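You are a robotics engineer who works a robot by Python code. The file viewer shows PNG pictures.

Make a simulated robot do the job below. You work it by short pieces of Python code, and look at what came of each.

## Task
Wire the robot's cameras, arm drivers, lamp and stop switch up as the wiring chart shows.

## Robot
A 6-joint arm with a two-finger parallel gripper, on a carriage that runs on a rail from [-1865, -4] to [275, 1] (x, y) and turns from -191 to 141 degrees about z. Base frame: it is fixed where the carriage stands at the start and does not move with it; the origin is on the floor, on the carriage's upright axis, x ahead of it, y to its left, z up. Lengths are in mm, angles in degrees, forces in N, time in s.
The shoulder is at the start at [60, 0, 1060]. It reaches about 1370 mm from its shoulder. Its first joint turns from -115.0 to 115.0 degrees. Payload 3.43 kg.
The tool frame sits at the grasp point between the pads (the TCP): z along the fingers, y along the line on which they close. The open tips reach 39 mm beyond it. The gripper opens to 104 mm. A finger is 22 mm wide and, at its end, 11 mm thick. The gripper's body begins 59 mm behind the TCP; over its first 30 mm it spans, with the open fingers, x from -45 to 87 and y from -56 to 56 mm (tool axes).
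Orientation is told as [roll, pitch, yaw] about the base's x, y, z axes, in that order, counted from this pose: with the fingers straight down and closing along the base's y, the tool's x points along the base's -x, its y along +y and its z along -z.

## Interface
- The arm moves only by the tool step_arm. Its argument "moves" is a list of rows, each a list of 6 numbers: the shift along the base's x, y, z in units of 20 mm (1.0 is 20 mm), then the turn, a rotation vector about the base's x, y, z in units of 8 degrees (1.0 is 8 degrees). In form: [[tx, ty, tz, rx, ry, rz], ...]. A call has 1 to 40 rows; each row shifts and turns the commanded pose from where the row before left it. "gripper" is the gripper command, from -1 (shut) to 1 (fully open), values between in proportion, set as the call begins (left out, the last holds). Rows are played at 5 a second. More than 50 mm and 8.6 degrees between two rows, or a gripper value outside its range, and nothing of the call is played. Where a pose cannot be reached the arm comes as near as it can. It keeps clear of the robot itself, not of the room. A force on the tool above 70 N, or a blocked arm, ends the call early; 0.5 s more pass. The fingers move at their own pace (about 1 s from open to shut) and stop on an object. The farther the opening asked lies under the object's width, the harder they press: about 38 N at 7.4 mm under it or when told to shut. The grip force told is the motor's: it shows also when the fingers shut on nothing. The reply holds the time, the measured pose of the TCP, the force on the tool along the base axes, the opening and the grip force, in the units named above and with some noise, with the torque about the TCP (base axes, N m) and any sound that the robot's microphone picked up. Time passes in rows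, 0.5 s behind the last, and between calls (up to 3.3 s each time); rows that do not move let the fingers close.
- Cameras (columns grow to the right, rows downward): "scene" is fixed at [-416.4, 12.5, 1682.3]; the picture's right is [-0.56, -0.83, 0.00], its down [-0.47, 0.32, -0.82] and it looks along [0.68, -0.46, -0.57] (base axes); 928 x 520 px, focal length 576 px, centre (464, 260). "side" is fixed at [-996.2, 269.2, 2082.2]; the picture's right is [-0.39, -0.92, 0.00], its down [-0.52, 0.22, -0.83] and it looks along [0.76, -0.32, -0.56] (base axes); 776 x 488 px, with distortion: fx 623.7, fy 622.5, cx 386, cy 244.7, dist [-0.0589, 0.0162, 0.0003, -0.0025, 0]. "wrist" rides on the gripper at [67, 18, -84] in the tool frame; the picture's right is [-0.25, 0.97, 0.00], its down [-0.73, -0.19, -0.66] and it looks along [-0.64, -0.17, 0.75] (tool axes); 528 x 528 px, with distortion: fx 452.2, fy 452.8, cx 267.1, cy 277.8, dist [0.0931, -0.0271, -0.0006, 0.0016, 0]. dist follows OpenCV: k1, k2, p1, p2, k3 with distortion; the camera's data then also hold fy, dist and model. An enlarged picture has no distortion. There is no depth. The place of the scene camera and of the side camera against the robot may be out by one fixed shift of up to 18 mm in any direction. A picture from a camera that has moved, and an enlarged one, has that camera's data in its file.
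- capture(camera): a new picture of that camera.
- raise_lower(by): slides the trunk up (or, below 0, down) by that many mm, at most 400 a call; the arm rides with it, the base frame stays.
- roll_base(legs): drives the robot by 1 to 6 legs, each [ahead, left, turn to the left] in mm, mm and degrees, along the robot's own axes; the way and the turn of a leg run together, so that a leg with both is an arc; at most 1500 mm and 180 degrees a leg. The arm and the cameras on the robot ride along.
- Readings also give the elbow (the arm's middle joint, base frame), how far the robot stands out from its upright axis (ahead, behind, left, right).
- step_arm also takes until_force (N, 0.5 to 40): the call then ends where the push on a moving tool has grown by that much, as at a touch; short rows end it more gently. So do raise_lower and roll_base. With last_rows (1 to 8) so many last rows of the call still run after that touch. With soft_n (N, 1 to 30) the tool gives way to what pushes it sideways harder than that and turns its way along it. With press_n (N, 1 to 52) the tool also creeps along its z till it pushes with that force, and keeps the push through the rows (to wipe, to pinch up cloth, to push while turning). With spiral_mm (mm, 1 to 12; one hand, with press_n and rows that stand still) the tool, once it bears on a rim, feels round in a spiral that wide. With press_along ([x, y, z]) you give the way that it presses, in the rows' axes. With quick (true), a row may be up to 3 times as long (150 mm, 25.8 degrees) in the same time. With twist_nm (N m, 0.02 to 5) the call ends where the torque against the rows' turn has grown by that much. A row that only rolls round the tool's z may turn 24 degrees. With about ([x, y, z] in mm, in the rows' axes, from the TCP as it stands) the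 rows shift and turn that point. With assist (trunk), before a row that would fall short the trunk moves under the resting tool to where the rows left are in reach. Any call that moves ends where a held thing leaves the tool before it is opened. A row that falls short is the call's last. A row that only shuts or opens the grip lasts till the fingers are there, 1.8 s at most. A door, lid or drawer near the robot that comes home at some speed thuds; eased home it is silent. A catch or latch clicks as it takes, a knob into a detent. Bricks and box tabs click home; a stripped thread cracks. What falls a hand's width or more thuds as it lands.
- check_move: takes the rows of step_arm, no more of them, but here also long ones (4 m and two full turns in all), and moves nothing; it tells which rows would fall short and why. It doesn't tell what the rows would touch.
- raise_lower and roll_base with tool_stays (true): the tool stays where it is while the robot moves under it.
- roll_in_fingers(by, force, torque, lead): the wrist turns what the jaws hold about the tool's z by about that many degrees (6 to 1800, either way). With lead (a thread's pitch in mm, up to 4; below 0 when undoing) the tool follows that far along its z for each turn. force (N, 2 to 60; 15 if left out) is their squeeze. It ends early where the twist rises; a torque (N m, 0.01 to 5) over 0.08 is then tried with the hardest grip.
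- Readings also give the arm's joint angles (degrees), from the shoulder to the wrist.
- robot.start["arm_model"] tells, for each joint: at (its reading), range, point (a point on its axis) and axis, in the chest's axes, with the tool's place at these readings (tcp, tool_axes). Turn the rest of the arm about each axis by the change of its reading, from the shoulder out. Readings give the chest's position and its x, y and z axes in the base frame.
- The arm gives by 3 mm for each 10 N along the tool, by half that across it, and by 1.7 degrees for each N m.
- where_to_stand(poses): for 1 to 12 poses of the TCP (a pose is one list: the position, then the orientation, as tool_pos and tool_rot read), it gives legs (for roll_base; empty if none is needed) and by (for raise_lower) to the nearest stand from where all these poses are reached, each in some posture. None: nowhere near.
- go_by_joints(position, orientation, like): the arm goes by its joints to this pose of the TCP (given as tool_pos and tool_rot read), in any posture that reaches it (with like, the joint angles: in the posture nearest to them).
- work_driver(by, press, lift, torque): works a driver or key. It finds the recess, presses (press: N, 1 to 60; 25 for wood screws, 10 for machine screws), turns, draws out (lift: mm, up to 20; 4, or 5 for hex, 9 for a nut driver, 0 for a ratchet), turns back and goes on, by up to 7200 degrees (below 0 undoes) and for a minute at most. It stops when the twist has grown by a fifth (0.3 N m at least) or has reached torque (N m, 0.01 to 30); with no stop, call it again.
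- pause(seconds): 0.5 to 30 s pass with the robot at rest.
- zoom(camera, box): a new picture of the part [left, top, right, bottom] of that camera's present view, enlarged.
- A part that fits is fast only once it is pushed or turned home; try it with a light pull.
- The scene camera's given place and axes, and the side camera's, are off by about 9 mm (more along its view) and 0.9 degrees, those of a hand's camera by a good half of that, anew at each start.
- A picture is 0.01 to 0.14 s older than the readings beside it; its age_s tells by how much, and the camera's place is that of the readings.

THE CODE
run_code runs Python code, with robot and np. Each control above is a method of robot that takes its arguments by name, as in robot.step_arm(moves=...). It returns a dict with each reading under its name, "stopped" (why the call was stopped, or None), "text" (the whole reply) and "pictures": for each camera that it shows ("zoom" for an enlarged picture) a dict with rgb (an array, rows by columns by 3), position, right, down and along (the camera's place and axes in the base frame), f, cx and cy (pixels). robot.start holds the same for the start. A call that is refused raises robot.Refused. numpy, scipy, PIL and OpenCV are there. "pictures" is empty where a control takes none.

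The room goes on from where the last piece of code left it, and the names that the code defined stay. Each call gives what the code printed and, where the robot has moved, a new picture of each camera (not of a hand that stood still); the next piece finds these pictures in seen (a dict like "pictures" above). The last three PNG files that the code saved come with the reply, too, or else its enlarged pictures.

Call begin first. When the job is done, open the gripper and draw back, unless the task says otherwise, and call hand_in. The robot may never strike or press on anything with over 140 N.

Request:
begin()

```text
The code runs in /workdir/runs/start0.
time: 0.0
tool_pos: [969.5, 191.4, 1103.5]
tool_rot: [0.0, 0.1, 0.1]
ft_force: [0.1, 0.9, -0.4]
torque: [-0.02, -0.02, 0.03]
grip_width: 104.1
grasp_force: 0.0
joint angles: [-11.9, 44.2, 0.0, 77.8, 0.0, 58.0, 11.9]
elbow: [562.2, 107.1, 1523.8]
trunk travel left (down, up): [-675.0, 315.0]
robot x, y, heading: [0.4, 0.3, -0.1]
stands out: [1032.0, 2095.0, 444.0, 247.0]
chest position: [0.3, -0.6, 1060.2]
chest axes: [[1.0, 0.0, 0.0], [0.0, 1.0, 0.0], [0.0, 0.0, 1.0]]
at 0 s; pictures: scene, wrist, side
```

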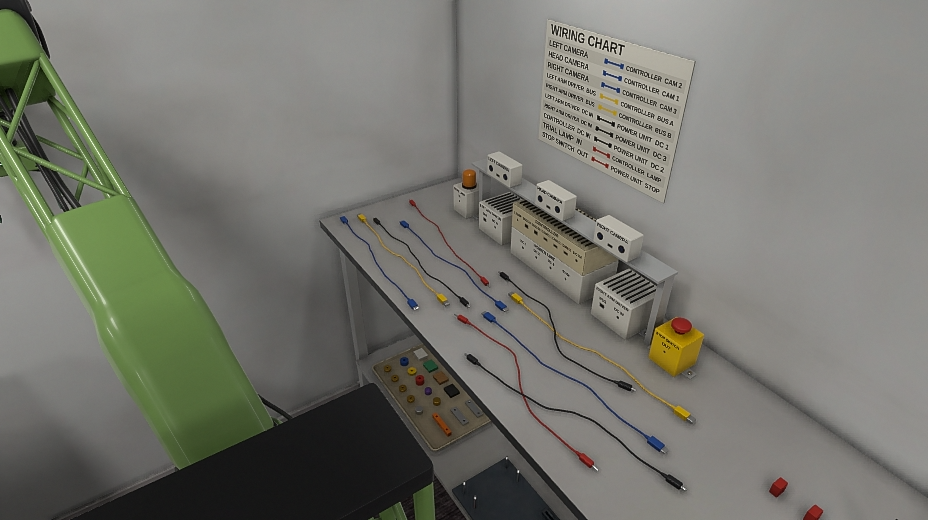

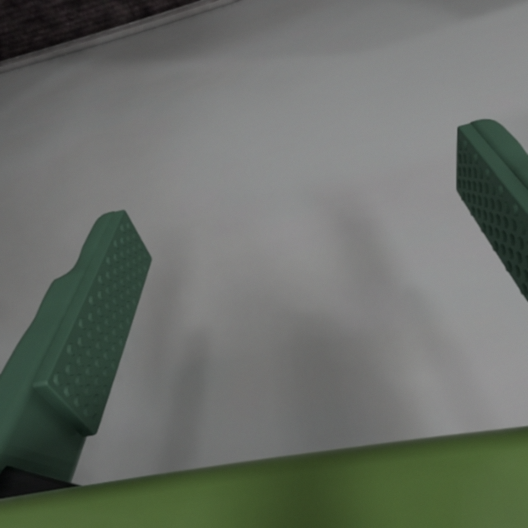

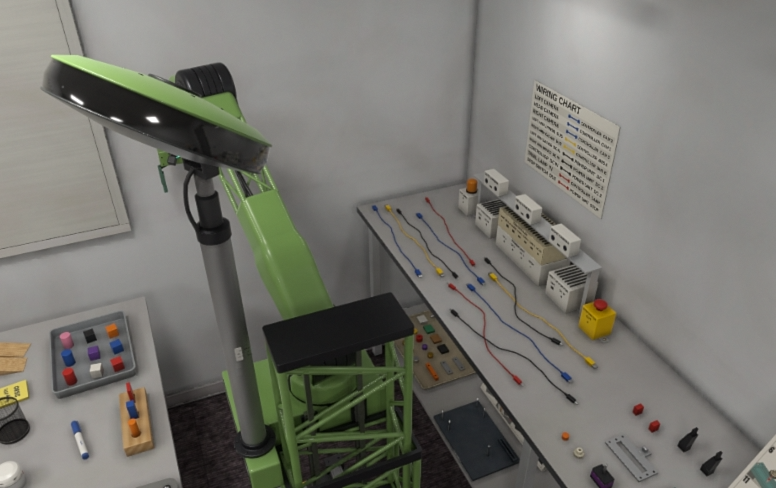

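```python
import numpy as np, cv2
from PIL import Image
print(robot.start.keys())
print(robot.start['arm_model'])
print({k:v for k,v in robot.start.items() if k not in ('pictures','arm_model')})
def save(img,name):
    Image.fromarray(img).save(name)
r=robot.zoom(camera='scene',box=[520,10,720,210]); save(r['pictures']['zoom']['rgb'],'z1.png')
print({k:(v if k!='rgb' else v.shape) for k,v in r['pictures']['zoom'].items()})
r=robot.zoom(camera='scene',box=[440,140,600,300]); save(r['pictures']['zoom']['rgb'],'z2.png')
r=robot.zoom(camera='scene',box=[550,200,730,390]); save(r['pictures']['zoom']['rgb'],'z3.png')
```

```text
dict_keys(['stopped', 'text', 'time', 'tool_pos', 'tool_rot', 'ft_force', 'torque', 'grip_width', 'grasp_force', 'joint angles', 'elbow', 'trunk travel left (down, up)', 'robot x, y, heading', 'stands out', 'chest position', 'chest axes', 'pictures', 'arm_model'])
{'at': [-11.94, 44.15, 0.0, 77.83, 0.0, 58.01, 11.94], 'range': [[-112.0, 112.0], [-18.0, 155.0], [0.0, 0.0], [2.0, 147.0], [-164.0, 164.0], [-115.0, 115.0], [-172.0, 172.0]], 'point': [[60.0, 0.0, -100.0], [60.0, 0.0, 0.0], [201.1, 29.8, 148.5], [562.8, 106.4, 462.7], [709.0, 137.3, 424.1], [968.6, 192.2, 258.4], [968.6, 192.2, 188.4]], 'axis': [[0.0, 0.0, -1.0], [-0.2069, 0.9784, 0.0], [0.0, 0.0, 0.0], [-0.2069, 0.9784, 0.0], [0.8298, 0.1755, -0.5297], [-0.207, 0.9783, 0.0], [0.0, 0.0, -1.0]], 'slides': [False, False, False, False, False, False, False], 'tcp': [968.6, 192.2, 44.0], 'tool_axes': [[-1.0, -0.0001, 0.0], [-0.0001, 1.0, 0.0], [0.0, 0.0, -1.0]]}
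{'stopped': None, 'text': 'time: 0.0\ntool_pos: [969.5, 191.4, 1103.5]\ntool_rot: [0.0, 0.1, 0.1]\nft_force: [0.1, 0.9, -0.4]\ntorque: [-0.02, -0.02, 0.03]\ngrip_width: 104.1\ngrasp_force: 0.0\njoint angles: [-11.9, 44.2, 0.0, 77.8, 0.0, 58.0, 11.9]\nelbow: [562.2, 107.1, 1523.8]\ntrunk travel left (down, up): [-675.0, 315.0]\nrobot x, y, heading: [0.4, 0.3, -0.1]\nstands out: [1032.0, 2095.0, 444.0, 247.0]\nchest position: [0.3, -0.6, 1060.2]\nchest axes: [[1.0, 0.0, 0.0], [0.0, 1.0, 0.0], [0.0, 0.0, 1.0]]', 'time': 0.0, 'tool_pos': [969.5, 191.4, 1103.5], 'tool_rot': [0.0, 0.1, 0.1], 'ft_force': [0.1, 0.9, -0.4], 'torque': [-0.02, -0.02, 0.03], 'grip_width': 104.1, 'grasp_force': 0.0, 'joint angles': [-11.9, 44.2, 0.0, 77.8, 0.0, 58.0, 11.9], 'elbow': [562.2, 107.1, 1523.8], 'trunk travel left (down, up)': [-675.0, 315.0], 'robot x, y, heading': [0.4, 0.3, -0.1], 'stands out': [1032.0, 2095.0, 444.0, 247.0], 'chest position': [0.3, -0.6, 1060.2], 'chest axes': [[1.0, 0.0, 0.0], [0.0, 1.0, 0.0], [0.0, 0.0, 1.0]]}
{'position': array([-416.4,   12.5, 1682.3]), 'right': array([-0.5573, -0.8303,  0.    ]), 'down': array([-0.4737,  0.3179, -0.8213]), 'along': array([ 0.682 , -0.4577, -0.5705]), 'f': 1498.9, 'cx': 58.4, 'cy': 650.0, 'age_s': 0.049, 'rgb': (520, 928, 3)}
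at 0 s; pictures: z1.png, z2.png, z3.png
```

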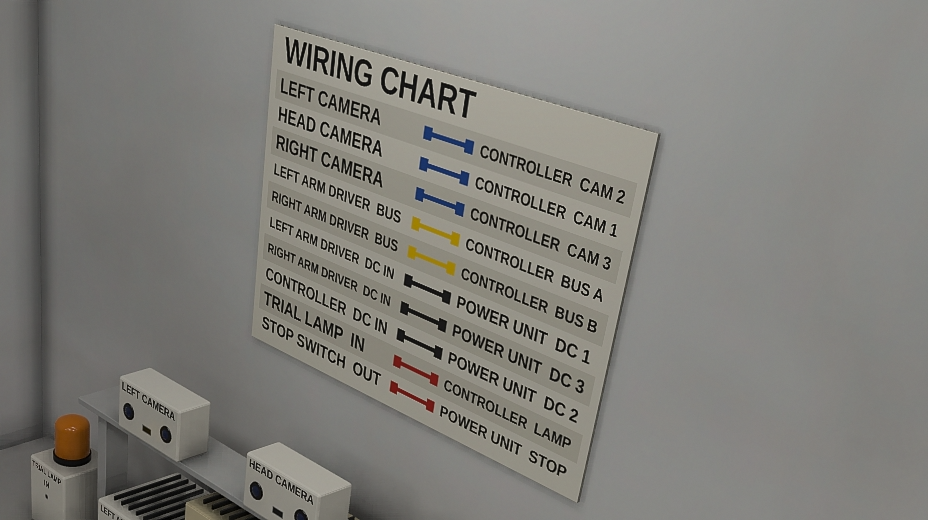

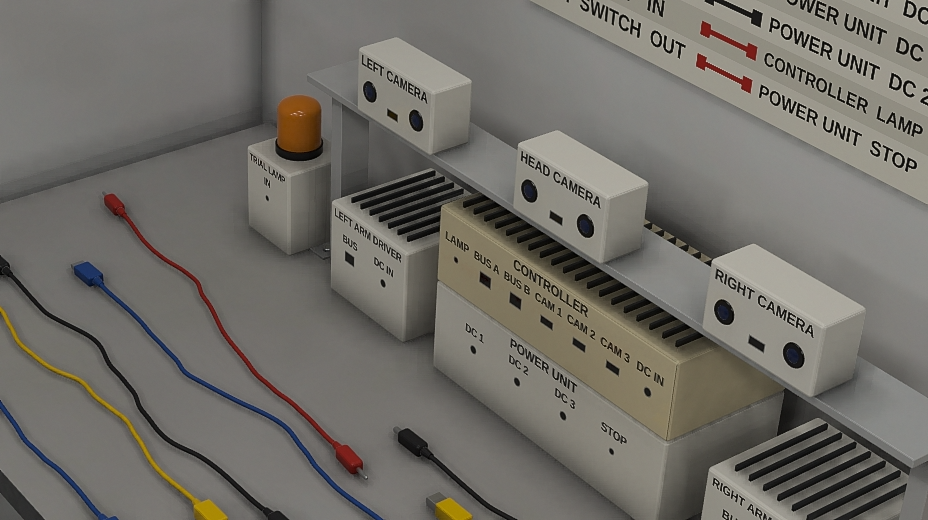

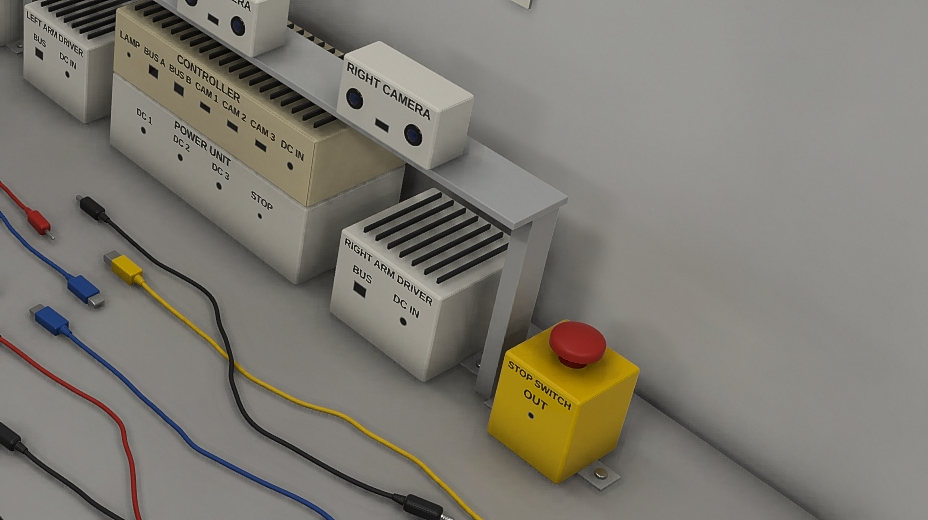

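```python
r=robot.zoom(camera='scene',box=[320,185,540,330]); save(r['pictures']['zoom']['rgb'],'z1.png')
r=robot.zoom(camera='scene',box=[390,255,550,375]); save(r['pictures']['zoom']['rgb'],'z2.png')
r=robot.zoom(camera='scene',box=[550,365,720,500]); save(r['pictures']['zoom']['rgb'],'z3.png')
```

```text
at 0 s; pictures: z1.png, z2.png, z3.png
```

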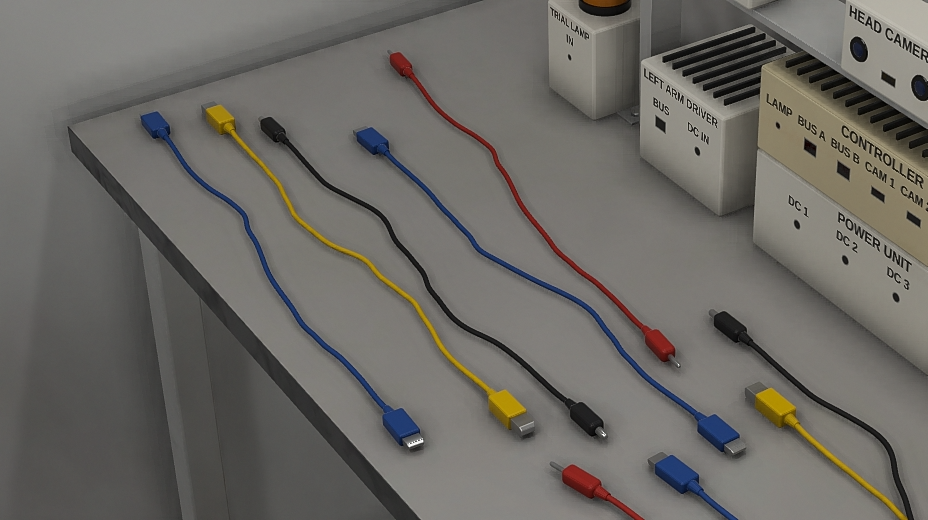

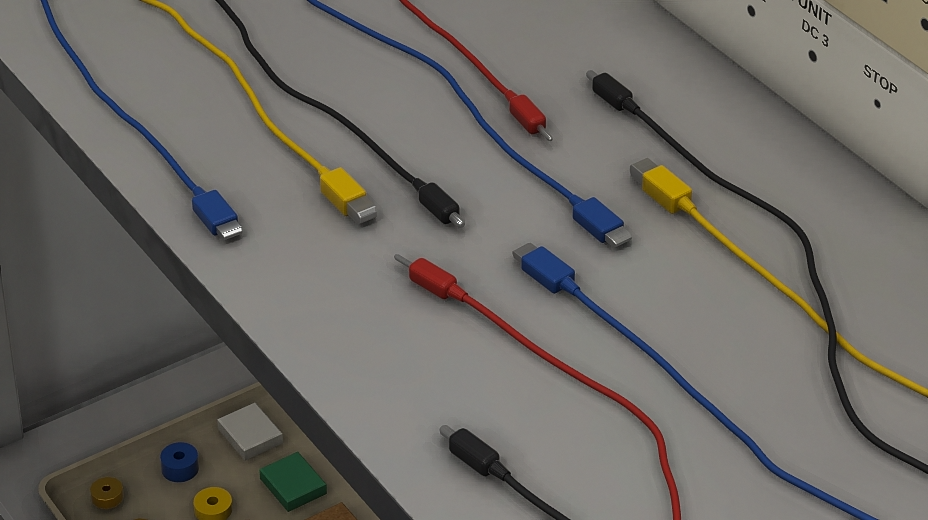

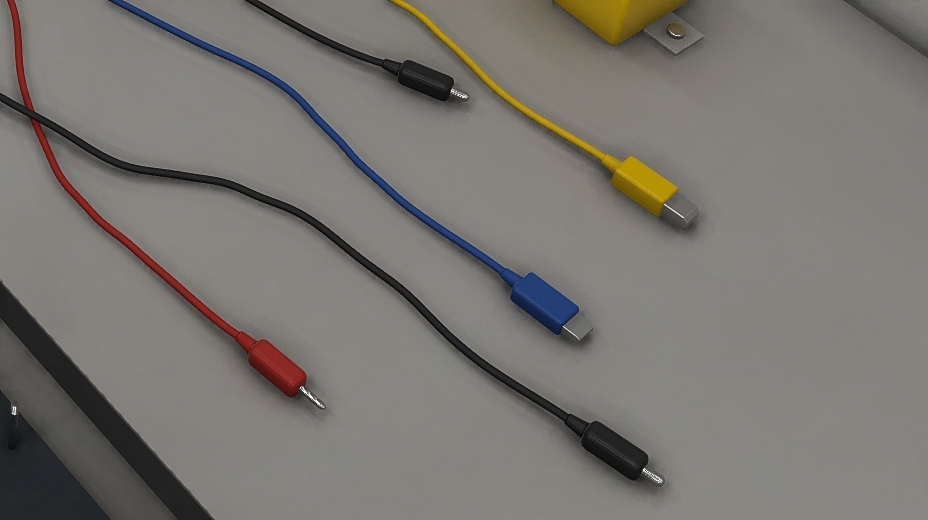

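```python
from scipy.spatial.transform import Rotation as Rot
from scipy.optimize import least_squares
np.set_printoptions(precision=2,suppress=True,linewidth=150)
def camR(c): return np.array([c['right'],c['down'],c['along']],float)
def camK(c): return np.array([[c['f'],0,c['cx']],[0,c.get('fy',c['f']),c['cy']],[0,0,1.]])
def ray(c,u,v):
    if 'dist' in c and c['dist'] is not None:
        p=cv2.undistortPoints(np.array([[[u,v]]],float),camK(c),np.array(c['dist'],float))[0,0]
    else:
        p=[(u-c['cx'])/c['f'],(v-c['cy'])/c.get('fy',c['f'])]
    d=camR(c).T@np.array([p[0],p[1],1.]); return np.array(c['position'],float),d/np.linalg.norm(d)
def proj(c,P):
    P=np.atleast_2d(np.array(P,float)); q=(P-np.array(c['position']))@camR(c).T
    dist=np.array(c['dist'],float) if 'dist' in c and c['dist'] is not None else np.zeros(5)
    uv,_=cv2.projectPoints(q,np.zeros(3),np.zeros(3),camK(c),dist); uv=uv[:,0]
    return uv[0] if len(uv)==1 else uv
def tri(rs):
    A=np.zeros((3,3));b=np.zeros(3)
    for o,d in rs:
        M=np.eye(3)-np.outer(d,d);A+=M;b+=M@o
    P=np.linalg.solve(A,b)
    return P,[float(np.linalg.norm(np.cross(P-o,d))) for o,d in rs]
def onplane(c,u,v,axis,val):
    o,d=ray(c,u,v); return o+d*(val-o[axis])/d[axis]
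S0=robot.start['pictures']['scene'];D0=robot.start['pictures']['side'];W0=robot.start['pictures']['wrist']
for c in (S0,D0,W0): print({k:v for k,v in c.items() if k!='rgb'})
pairs={'tablecorner':((320,221),(357,207)),'blue1L':((343,220),(375,208)),'blue1R':((412,304),(418,273)),'red2R':((586,460),(516,380)),'blk':((675,483),(570,398)),'stopbtn':((681,325),(600,304)),'lamp':((469,174),(472,182)),'chartTL':((547,19),(535,81)),'chartBR':((665,202),(601,219)),'yelR':((682,412),(589,362))}
for k,(a,b) in pairs.items():
    print(k,*tri([ray(S0,*a),ray(D0,*b)]))
r=robot.zoom(camera='side',box=[440,160,640,350]); ZS=r['pictures']['zoom'];save(ZS['rgb'],'z1.png')
r=robot.zoom(camera='side',box=[130,200,480,488]); save(r['pictures']['zoom']['rgb'],'z2.png')
```

```text
{'position': array([-416.4,   12.5, 1682.3]), 'right': array([-0.56, -0.83,  0.  ]), 'down': array([-0.47,  0.32, -0.82]), 'along': array([ 0.68, -0.46, -0.57]), 'f': 576.5, 'cx': 464.0, 'cy': 260.0, 'age_s': 0.049}
{'position': array([-996.2,  269.2, 2082.2]), 'right': array([-0.39, -0.92,  0.  ]), 'down': array([-0.52,  0.22, -0.83]), 'along': array([ 0.76, -0.32, -0.56]), 'f': 623.7, 'cx': 386.0, 'cy': 244.7, 'fy': 622.5, 'dist': array([-0.06,  0.02,  0.  , -0.  ,  0.  ]), 'model': 'radial', 'age_s': 0.056}
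{'position': array([ 901.4,  210.8, 1186.3]), 'right': array([0.25, 0.97, 0.  ]), 'down': array([ 0.73, -0.19,  0.66]), 'along': array([ 0.63, -0.16, -0.76]), 'f': 452.2, 'cx': 267.1, 'cy': 277.8, 'fy': 452.8, 'dist': array([ 0.09, -0.03, -0.  ,  0.  ,  0.  ]), 'model': 'radial', 'age_s': 0.046}
tablecorner [ 783.82 -371.08  961.46] [3.426950442992068, 3.4269504429923385]
blue1L [ 531.15 -337.55 1101.96] [4.75250961263616, 4.752509612636283]
blue1R [ 598.29 -519.06  758.44] [8.152779723296534, 8.152779723296609]
red2R [  15.07 -557.88  761.24] [6.0893766454747285, 6.089376645474544]
blk [-113.33 -649.43  773.87] [7.113376050171983, 7.113376050171933]
stopbtn [ 117.18 -923.51  844.86] [6.001444640728487, 6.0014446407283035]
lamp [ 1114.87 -1037.81   763.1 ] [1.739345143215778, 1.7393451432158367]
chartTL [  764.1  -1041.37  1343.24] [5.149964741871206, 5.14996474187126]
chartBR [  309.19 -1042.66  1023.25] [1.6880886975434983, 1.6880886975435838]
yelR [  -5.58 -805.53  753.76] [4.956111410179543, 4.95611141017975]
at 0 s; pictures: z1.png, z2.png
```

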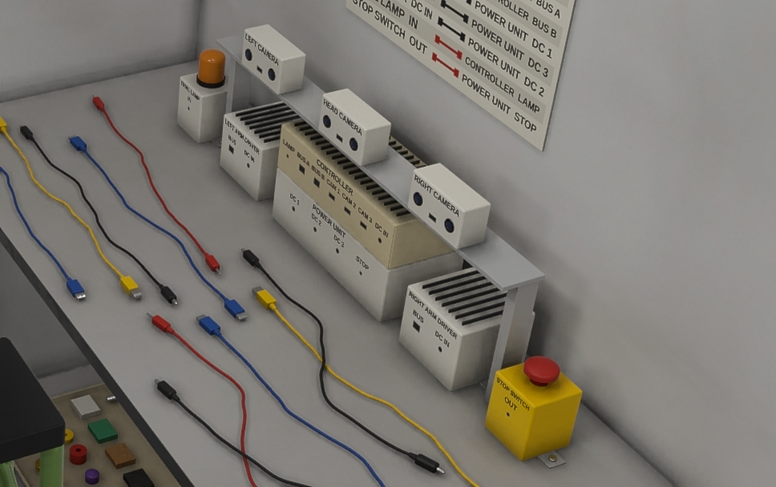

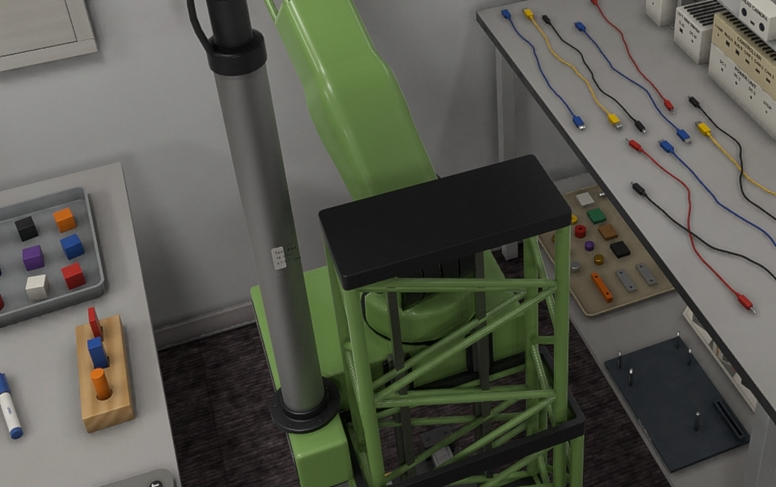

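```python
pts={'tablecorner':(320,221),'tablefront':(588,519),'b1L':(343,220),'b1R':(412,304),'y1L':(362,217),'y1R':(443,299),'k1L':(377,221),'k1R':(465,302),'b2L':(405,224),'b2R':(502,306),'r1L':(413,203),'r1R':(484,281),
'k2L':(504,276),'k2R':(625,386),'y2L':(516,298),'y2R':(682,412),'b3L':(489,317),'b3R':(655,443),'r2L':(463,319),'r2R':(586,460),'k3L':(472,358),'k3R':(675,483),
'lampBL':(453,210),'lampBR':(465,218),'ldrvBL':(479,229),'ldrvBR':(502,245),'puBL':(511,253),'puBR':(579,304),'rdrvBL':(591,314),'rdrvBR':(625,339),'stopBL':(649,358),'stopBR':(675,377)}
for k,p in pts.items(): print(k,onplane(S0,*p,2,760))
R0=np.diag([-1.,1,-1])
def rpy2R(rpy): return Rot.from_euler('xyz',rpy,degrees=True).as_matrix()@R0
def R2rpy(R): return Rot.from_matrix(R@R0.T).as_euler('xyz',degrees=True)
print(rpy2R([0,-30,-90]))
for p in ([400,-600,1000,0,0,-90],[400,-700,900,0,-30,-90],[400,-700,900,0,45,90],[900,-600,800,0,-30,0],[900,-600,800,0,45,180],[500,-600,800,0,45,0],[500,-600,800,0,-30,180],[-100,-650,800,0,45,0]):
    print(p,robot.where_to_stand(poses=[p])['text'])
```

```text
tablecorner [1111.84 -474.34  760.  ]
tablefront [ -73.47 -471.95  760.  ]
b1L [1077.62 -536.17  760.  ]
b1R [ 597.56 -509.76  760.  ]
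y1L [1061.36 -593.33  760.  ]
y1R [ 571.01 -585.54  760.  ]
k1L [1013.15 -621.37  760.  ]
k1R [ 529.59 -625.42  760.  ]
b2L [ 948.92 -684.85  760.  ]
b2R [ 464.48 -693.78  760.  ]
r1L [1050.35 -771.04  760.  ]
r1R [ 575.01 -717.03  760.  ]
k2L [ 563.25 -774.85  760.  ]
k2R [ 103.57 -750.05  760.  ]
y2L [ 470.27 -742.95  760.  ]
y2R [ -10.51 -793.57  760.  ]
b3L [ 448.29 -641.72  760.  ]
b3R [ -31.38 -688.62  760.  ]
r2L [ 477.63 -584.55  760.  ]
r2R [  14.58 -551.52  760.  ]
k3L [ 354.75 -526.74  760.  ]
k3R [-110.29 -650.65  760.  ]
lampBL [ 939.   -854.68  760.  ]
lampBR [ 875.93 -858.57  760.  ]
ldrvBL [ 797.9  -857.34  760.  ]
ldrvBR [ 688.07 -862.05  760.  ]
puBL [ 640.48 -858.34  760.  ]
puBR [ 362.41 -860.1   760.  ]
rdrvBL [ 317.04 -857.67  760.  ]
rdrvBR [ 206.68 -859.8   760.  ]
stopBL [ 132.52 -857.84  760.  ]
stopBR [  61.39 -859.62  760.  ]
[[-0.    1.    0.  ]
 [ 0.87  0.   -0.5 ]
 [-0.5   0.   -0.87]]
[400, -600, 1000, 0, 0, -90] legs: [[0.0, 0.0, 15.0]]
by: 0.0
[400, -700, 900, 0, -30, -90] legs: [[0.0, 0.0, 15.0]]
by: 0.0
[400, -700, 900, 0, 45, 90] legs: [[0.0, 0.0, 15.0]]
by: 0.0
[900, -600, 800, 0, -30, 0] legs: [[73.1, 0.1, 0.0], [0.0, 0.0, -30.0]]
by: 0.0
[900, -600, 800, 0, 45, 180] legs: [[0.0, 0.0, -30.0]]
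by: 0.0
[500, -600, 800, 0, 45, 0] legs: [[0.0, 0.0, 30.0]]
by: 0.0
[500, -600, 800, 0, -30, 180] legs: [[0.0, 0.0, 30.0]]
by: 0.0
[-100, -650, 800, 0, 45, 0] legs: []
by: 0.0
at 0 s; pictures: scene, wrist, side
```

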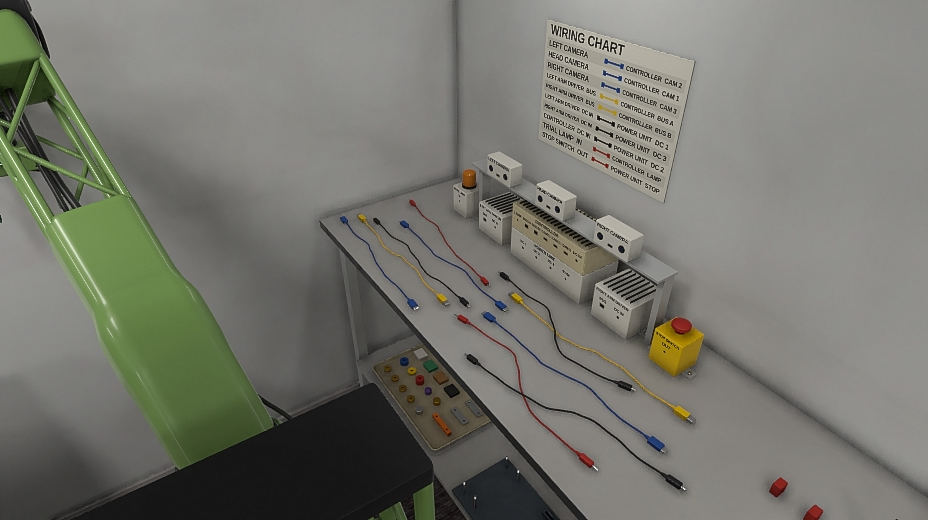

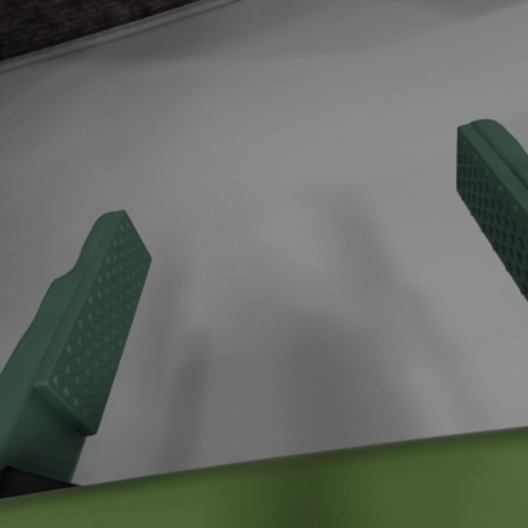

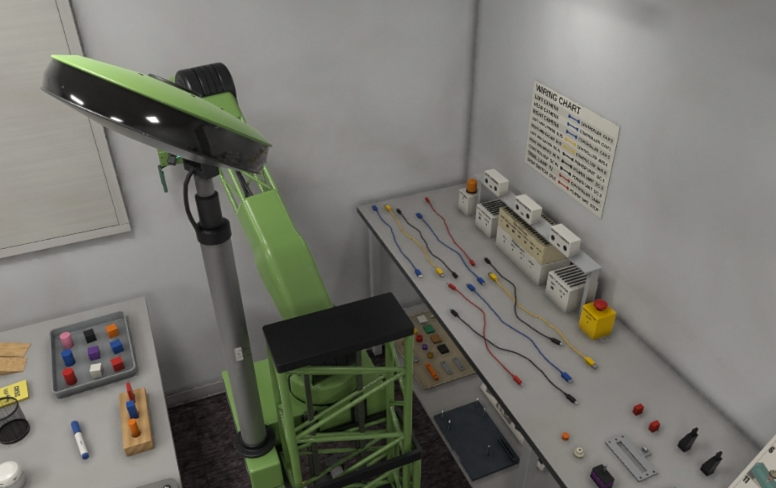

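```python
AM=robot.start['arm_model']
Q0=np.array(AM['at']);PT=np.array(AM['point']);AX=np.array(AM['axis']);RNG=np.array(AM['range'])
TCP0=np.array(AM['tcp']);TA0=np.array(AM['tool_axes']).T
JI=[0,1,3,4,5,6]
def fk(q,chest=None,allp=False):
    R=np.eye(3);t=np.zeros(3);pts=[]
    for i in JI:
        pts.append(R@PT[i]+t)
        a=AX[i]/np.linalg.norm(AX[i]);Ri=Rot.from_rotvec(a*np.radians(q[i]-Q0[i])).as_matrix()
        ti=PT[i]-Ri@PT[i]; t=R@ti+t;R=R@Ri
    p=R@TCP0+t;Rt=R@TA0
    cp,cR=chest if chest is not None else CH
    if allp: return cR@p+cp,cR@Rt,[cR@x+cp for x in pts]
    return cR@p+cp,cR@Rt
CH=(np.array([0,0,1060.]),np.eye(3))
def ik(p,R,q0,chest=None):
    def f(x):
        q=np.zeros(7);q[JI]=x;pp,RR=fk(q,chest)
        return np.r_[pp-p,300*Rot.from_matrix(RR@R.T).as_rotvec()]
    s=least_squares(f,np.array(q0,float)[JI],method='lm');q=np.zeros(7);q[JI]=s.x
    return q,np.linalg.norm(s.fun)
def inlim(q): return bool(np.all((q>=RNG[:,0]-1e-6)&(q<=RNG[:,1]+1e-6)))
for p in ([400,-600,1000,0,0,-90],[400,-700,900,0,-30,-90],[400,-700,900,0,45,90],[900,-600,800,0,-30,0],[900,-600,800,0,45,180],[500,-600,800,0,45,0],[500,-600,800,0,-30,180],[-100,-650,800,0,45,0]):
    q0=Q0.copy();q0[0]=50
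    q,e=ik(np.array(p[:3]),rpy2R(p[3:]),q0);print(p,q,round(e,2),inlim(q),fk(q,allp=True)[2][2])
print(robot.check_move(moves=[[-5,-20,0,0,0,-3],[-15,-15,0,0,0,-4],[-8,-5,-5,0,0,-4.25]])['text'])
```

```text
[400, -600, 1000, 0, 0, -90] [ 60.47  34.93   0.   117.13  -0.01  27.93  29.54] 0.0 True [ 273.57 -376.82 1599.08]
[400, -700, 900, 0, -30, -90] [ 60.17  44.71   0.   120.14  52.27 -18.34 -24.4 ] 0.0 True [ 317.98 -449.72 1517.62]
[400, -700, 900, 0, 45, 90] [  58.21   46.61    0.    125.14 -142.95   38.18   -7.02] 0.0 True [ 341.04 -453.27 1500.21]
[900, -600, 800, 0, -30, 0] [ 39.31  63.28   0.    80.39  57.54  22.04 -90.88] 0.0 True [ 553.02 -403.62 1328.77]
[900, -600, 800, 0, 45, 180] [ 41.08  63.7    0.    85.7  102.03  28.36  44.74] 0.0 True [ 541.85 -419.93 1324.01]
[500, -600, 800, 0, 45, 0] [ 45.41  60.55   0.    96.94 -34.62  62.4  -17.91] 0.0 True [ 497.88 -444.06 1358.82]
[500, -600, 800, 0, -30, 180] [ 47.64  56.87   0.   102.03 -30.55  46.62 158.55] 0.0 True [ 466.49 -445.67 1398.18]
[-100, -650, 800, 0, 45, 0] [ 90.75  55.67   0.   123.37 -89.79  44.99  -1.35] 0.0 True [  52.31 -595.91 1410.78]
would fall short: row 2, 3 (row 2: the arm would meet the robot's body; short by 316.0 mm and 24.0 degrees; no clear posture reaches the last pose from here; it does with the tool turned by [21.0, -21.0, 0.0] degrees about the base axes; with assist the robot looks for a place from which the rows are in reach)
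at 0 s; pictures: scene, wrist, side
```

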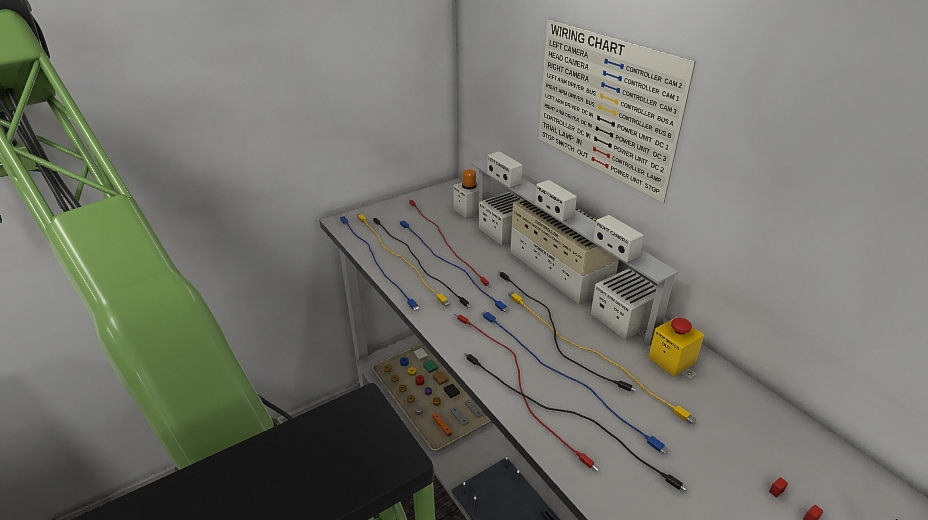

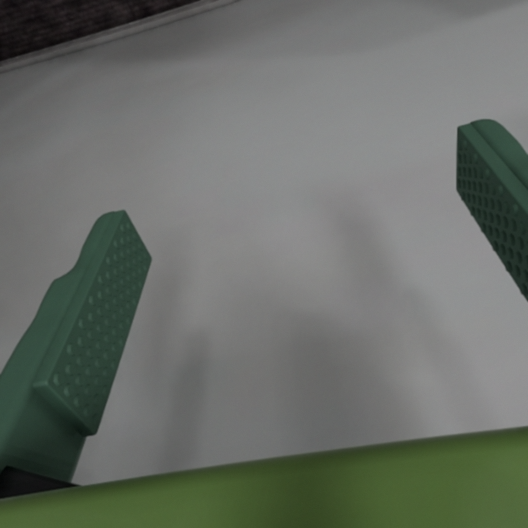

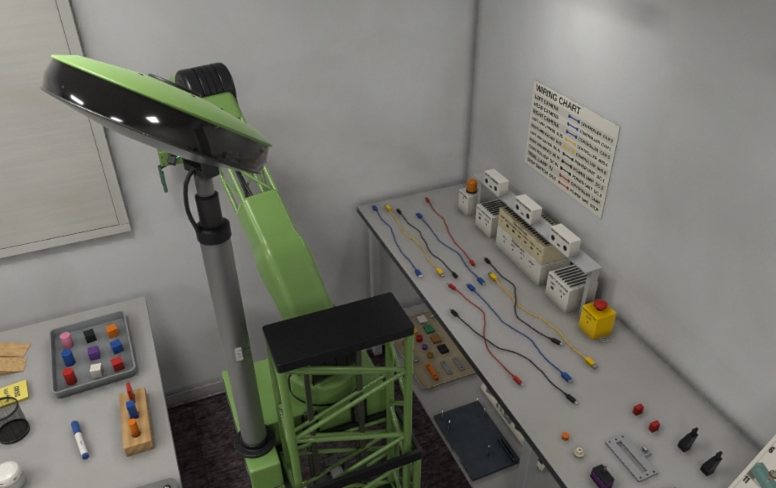

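```python
print(tri([ray(S0,374,384),ray(D0,391,292)]),tri([ray(S0,433,465),ray(D0,414,325)]))
for z in (1300,1350,1400): print(z,onplane(D0,263,326,2,z),onplane(D0,277,362,2,z),onplane(D0,391,292,2,z),onplane(D0,414,325,2,z))
for z in (800,900,1000,1100): print('mast',z,onplane(D0,254,440,2,z))
for z in (700,760,800): print('left table',z,onplane(D0,145,296,2,z),onplane(D0,180,486,2,z))
for a in range(-60,115,10):
    q=Q0.copy();q[0]=a;q[1]=50;q[3]=100;q[5]=30;q[6]=0
    p,R=fk(q);print(a,p,robot.where_to_stand(poses=[list(p)+list(R2rpy(R))])['text'].replace('\n',' '))
r=robot.zoom(camera='side',box=[0,0,420,300]); save(r['pictures']['zoom']['rgb'],'z2.png')
```

```text
(array([ -48.52, -136.62, 1266.27]), [5.6371254678716864, 5.63712546787167]) (array([-143.75, -145.2 , 1246.42]), [6.3818050392134005, 6.381805039213336])
1300 [ -92.41  138.23 1300.  ] [-195.31  138.32 1300.  ] [ -91.35 -124.03 1300.  ] [-200.08 -124.42 1300.  ]
1350 [-150.18  146.61 1350.  ] [-246.51  146.68 1350.  ] [-149.19  -98.9  1350.  ] [-250.97  -99.26 1350.  ]
1400 [-207.96  154.98 1400.  ] [-297.7   155.05 1400.  ] [-207.03  -73.76 1400.  ] [-301.86  -74.1  1400.  ]
mast 800 [ 69.34 179.41 800.  ]
mast 900 [-13.77 186.42 900.  ]
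mast 1000 [ -96.87  193.42 1000.  ]
mast 1100 [-179.97  200.42 1100.  ]
left table 700 [919.6  387.34 700.  ] [ 81.94 379.57 700.  ]
left table 760 [836.44 382.21 760.  ] [ 35.14 374.77 760.  ]
left table 800 [781.   378.79 800.  ] [  3.94 371.58 800.  ]
-60 [474.21 717.59 878.3 ] legs: [[0.0, 0.0, -15.0]] by: 0.0
-50 [592.53 634.76 878.3 ] legs: [[73.1, 0.1, 0.0], [0.0, 0.0, -15.0]] by: 0.0
-40 [694.66 532.64 878.3 ] legs: [[-76.9, -0.2, 0.0], [0.0, 0.0, 15.0]] by: 0.0
-30 [777.52 414.34 878.3 ] legs: [[0.0, 0.0, 15.0]] by: 0.0
-20 [838.56 283.45 878.3 ] legs: [] by: 0.0
-10 [875.96 143.95 878.3 ] legs: [] by: 0.0
0 [888.56   0.08 878.3 ] legs: [] by: 0.0
10 [ 875.98 -143.8   878.3 ] legs: [] by: 0.0
20 [ 838.62 -283.31  878.3 ] legs: [] by: 0.0
30 [ 777.59 -414.21  878.3 ] legs: [[0.0, 0.0, -15.0]] by: 0.0
40 [ 694.76 -532.53  878.3 ] legs: [[-76.9, -0.2, 0.0], [0.0, 0.0, -15.0]] by: 0.0
50 [ 592.64 -634.66  878.3 ] legs: [[73.1, 0.1, 0.0], [0.0, 0.0, 15.0]] by: 0.0
60 [ 474.34 -717.52  878.3 ] legs: [[0.0, 0.0, 15.0]] by: 0.0
70 [ 343.45 -778.56  878.3 ] legs: [] by: 0.0
80 [ 203.95 -815.96  878.3 ] legs: [] by: 0.0
90 [  60.08 -828.56  878.3 ] legs: [] by: 0.0
100 [ -83.8  -815.98  878.3 ] legs: [] by: 0.0
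110 [-223.31 -778.62  878.3 ] legs: [[0.0, 0.0, -15.0]] by: 0.0
at 0 s; pictures: scene, wrist, side, z2.png
```

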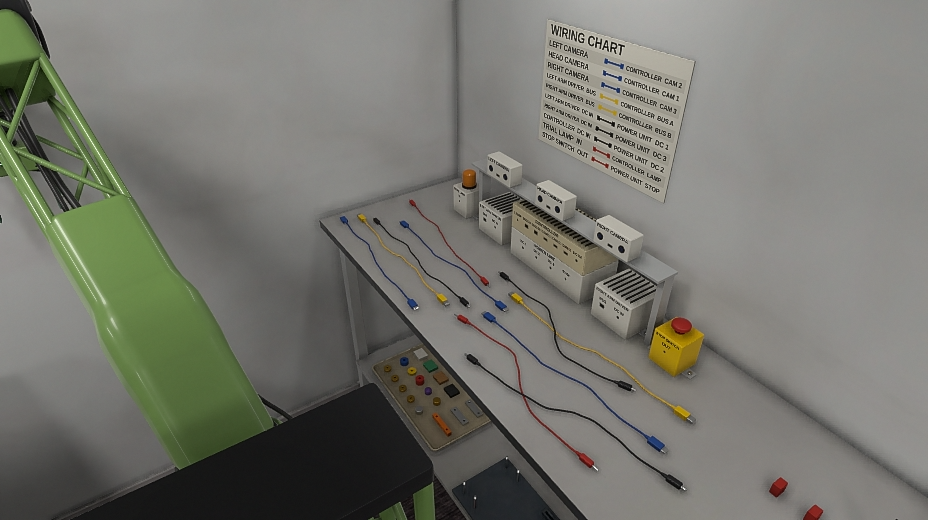

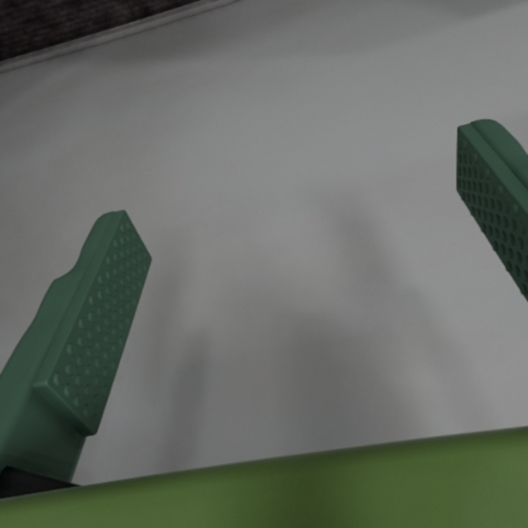

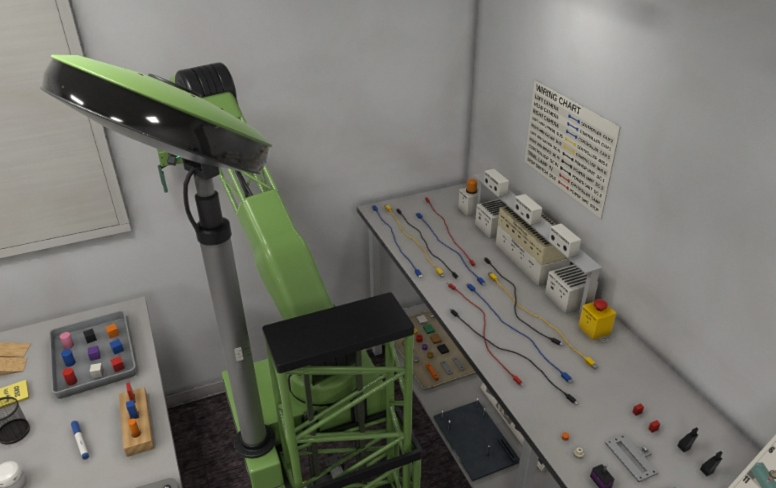

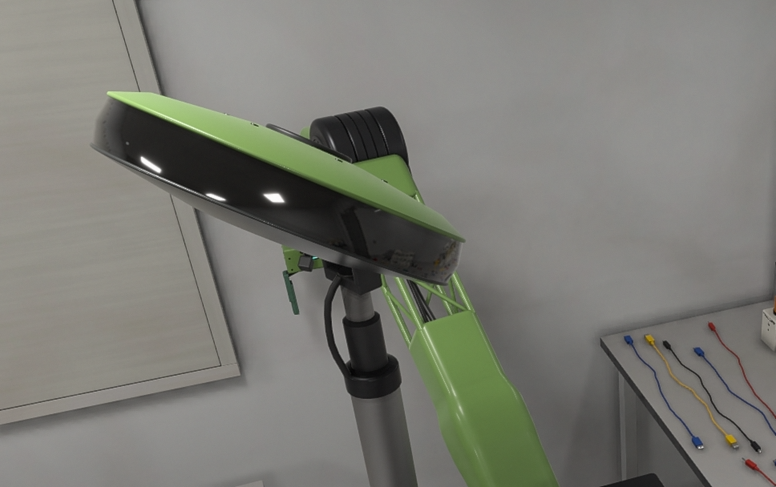

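```python
LAST=robot.start
def upd(r):
    global LAST,CH
    LAST=r
    CH=(np.array(r['chest position'],float),np.array(r['chest axes'],float).T)
    return r
def brief(r=None):
    r=r or LAST
    print('t',r['time'],'pos',r['tool_pos'],'rot',r['tool_rot'],'F',r['ft_force'],'T',r['torque'],'w',r['grip_width'],'g',r['grasp_force'],'q',r['joint angles'],'base',r['robot x, y, heading'],'stop',r['stopped'])
r=upd(robot.raise_lower(by=280));brief()
r=upd(robot.roll_base(legs=[[200,0,0]]) if False else robot.roll_base(legs=[[0,0,-60]]));print(r['text'])
```

```text
t 3.9 pos [969.3, 191.9, 1383.4] rot [0.0, 0.1, 0.1] F [-0.1, 0.3, 0.4] T [-0.01, -0.02, -0.01] w 104.1 g 0.0 q [-11.9, 44.1, 0.0, 77.7, 0.0, 58.2, 11.9] base [0.4, 0.3, -0.1] stop None
time: 6.8
tool_pos: [640.9, -751.6, 1383.1]
tool_rot: [0.2, 0.0, -60.7]
ft_force: [-1.3, -1.3, 0.7]
torque: [0.05, -0.02, 0.03]
grip_width: 104.1
grasp_force: 0.0
joint angles: [-11.9, 44.1, 0.0, 77.7, 0.1, 58.2, 11.8]
elbow: [369.7, -439.3, 1801.2]
trunk travel left (down, up): [-952.0, 38.0]
robot x, y, heading: [-1.4, 0.9, -61.0]
stands out: [1033.0, 1139.0, 507.0, 1895.0]
chest position: [-0.8, 0.8, 1337.0]
chest axes: [[0.4893, -0.8721, -0.0001], [0.8721, 0.4893, 0.0003], [-0.0003, -0.0002, 1.0]]
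at 7 s; pictures: scene, wrist, side
```

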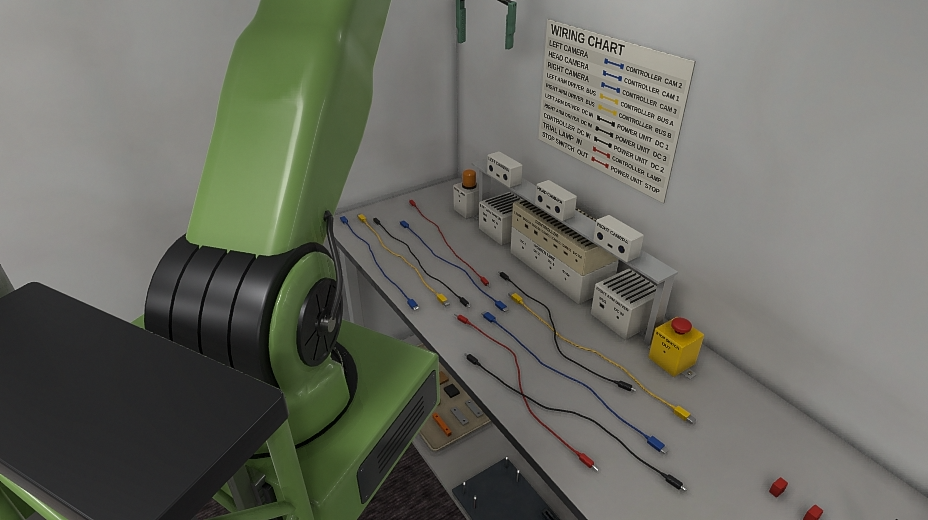

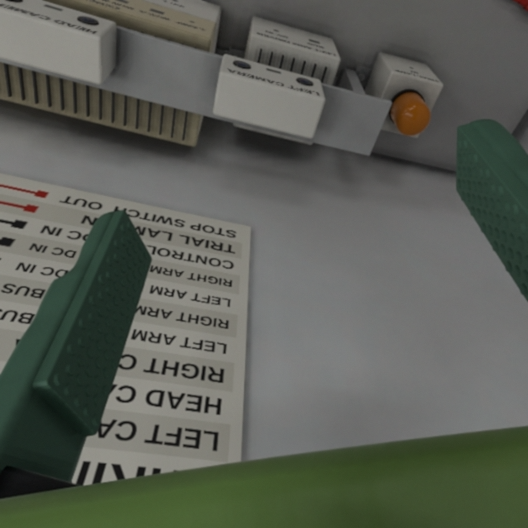

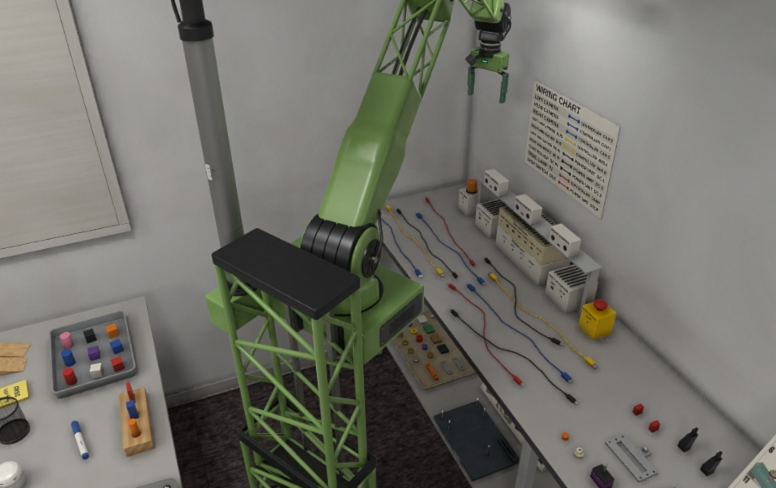

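```python
def pose(r=None):
    r=r or LAST
    return np.array(r['tool_pos'],float),rpy2R(r['tool_rot'])
def rows_between(p0,Ra,p1,Rb,step=30,astep=6):
    d=np.array(p1,float)-p0;rv=np.degrees(Rot.from_matrix(Rb@Ra.T).as_rotvec())
    n=max(1,int(np.ceil(max(np.linalg.norm(d)/step,np.linalg.norm(rv)/astep))))
    return [list(np.r_[d/n/20,rv/n/8])]*n
L=[]
for i in range(8):
    r=upd(robot.pause(seconds=0.5));L.append(r['tool_pos']+r['tool_rot']+r['ft_force']+r['robot x, y, heading']+r['chest position'])
L=np.array(L);print(L);print(L.std(0))
p0,Ra=pose()
Rb=rpy2R([0,0,-90]);p1=np.array([500,-560,1100.])
rows=rows_between(p0,Ra,p1,Rb)
print(robot.check_move(moves=rows)['text'])
print(ik(p1,Rb,LAST['joint angles']))
c=seen['wrist'];p,R=pose();print(R.T@(c['position']-p),(camR(c)@R))
```

```text
[[ 642.2 -749.6 1383.     0.     0.   -60.6    0.8    0.6    0.5   -1.4    0.9  -60.9   -0.4    1.1 1337. ]
 [ 642.1 -749.8 1383.     0.     0.   -60.6    0.2    0.2    0.7   -1.4    0.9  -60.9   -0.5    1.1 1337. ]
 [ 642.1 -749.8 1383.     0.     0.   -60.6    0.5    0.2    0.3   -1.4    0.9  -60.9   -0.5    1.1 1337. ]
 [ 642.1 -749.8 1383.     0.     0.   -60.6   -0.6   -0.6    0.    -1.4    0.9  -60.9   -0.5    1.1 1337. ]
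 [ 642.1 -749.8 1383.     0.     0.   -60.6    0.1   -0.2    0.7   -1.4    0.9  -60.9   -0.5    1.1 1337. ]
 [ 642.1 -749.8 1383.     0.     0.   -60.6   -0.1    0.4   -0.2   -1.4    0.9  -60.9   -0.5    1.1 1337. ]
 [ 642.1 -749.8 1383.     0.     0.   -60.6   -0.4    0.4    0.6   -1.4    0.9  -60.9   -0.5    1.1 1337. ]
 [ 642.1 -749.8 1383.     0.     0.   -60.6    0.3    0.4    0.3   -1.4    0.9  -60.9   -0.5    1.1 1337. ]]
[0.03 0.07 0.   0.   0.   0.   0.43 0.37 0.31 0.   0.   0.   0.03 0.   0.  ]
every row is in reach
(array([-13.42,  49.02,   0.  , 118.85,  -0.02,  12.12,  42.82]), np.float64(1.9308063300438683e-13))
[ 67.03  17.11 -82.3 ] [[-0.25  0.97 -0.  ]
 [-0.73 -0.19 -0.66]
 [-0.64 -0.16  0.75]]
at 11 s; pictures: scene, wrist, side
```

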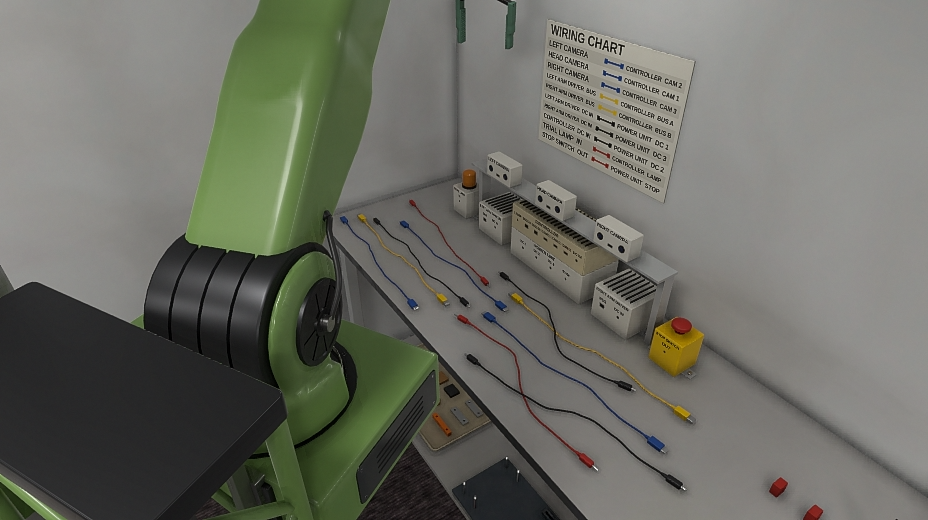

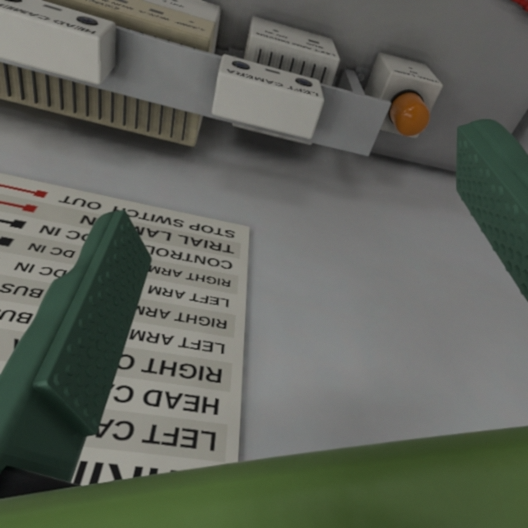

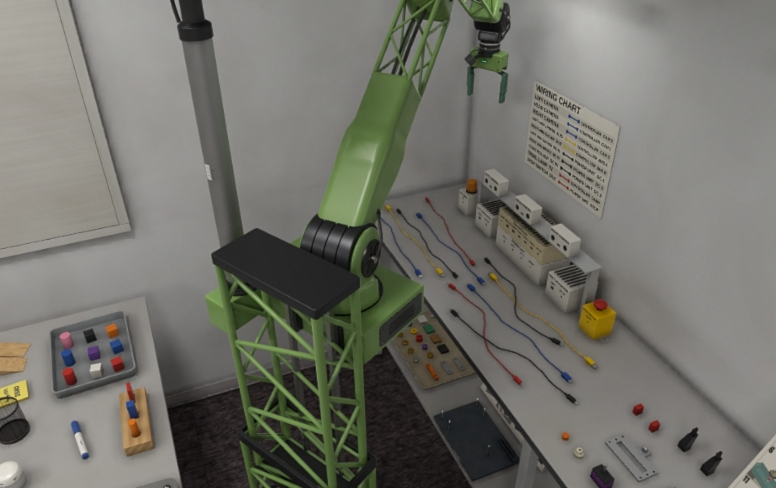

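```python
def step(rows,**kw):
    r=upd(robot.step_arm(moves=[[float(x) for x in row] for row in rows],**kw));return r
def goto(p,R=None,step_mm=30,astep=6,check=True,hold=0,**kw):
    p0,Ra=pose()
    if R is None:R=Ra
    rows=rows_between(p0,Ra,p,R,step_mm,astep)+[[0]*6]*hold
    for i in range(0,len(rows),40):
        if check:
            t=robot.check_move(moves=[[float(x) for x in row] for row in rows[i:i+40]])['text']
            if 'every row is in reach' not in t: raise RuntimeError(t)
        r=step(rows[i:i+40],**kw)
        if r['stopped']: print('STOP',r['stopped']);break
    return r
def wcap():
    r=robot.capture(camera='wrist');c=dict(r['pictures']['wrist']);
    if 'tool_pos' in r: upd(r)
    c['tp'],c['tR']=pose();return c
def wzoom(box):
    r=robot.zoom(camera='wrist',box=[int(round(x)) for x in box]);c=dict(r['pictures']['zoom'])
    c['tp'],c['tR']=pose();return c
r=goto([500,-560,1100],rpy2R([0,0,-90]),hold=2);brief()
r=robot.capture(camera='wrist');print(r.keys(),r['text'])
V={}
V['s1']=wcap()
```

```text
t 14.6 pos [500.0, -561.2, 1100.9] rot [0.1, 0.1, -89.8] F [-0.3, 0.2, -0.1] T [0.04, -0.01, -0.02] w 104.1 g 0.1 q [-13.3, 49.0, 0.0, 118.9, 0.4, 12.1, 42.1] base [-1.4, 0.9, -60.9] stop None
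dict_keys(['stopped', 'text', 'taken', 'pictures']) taken
at 15 s; pictures: scene, wrist, side
```

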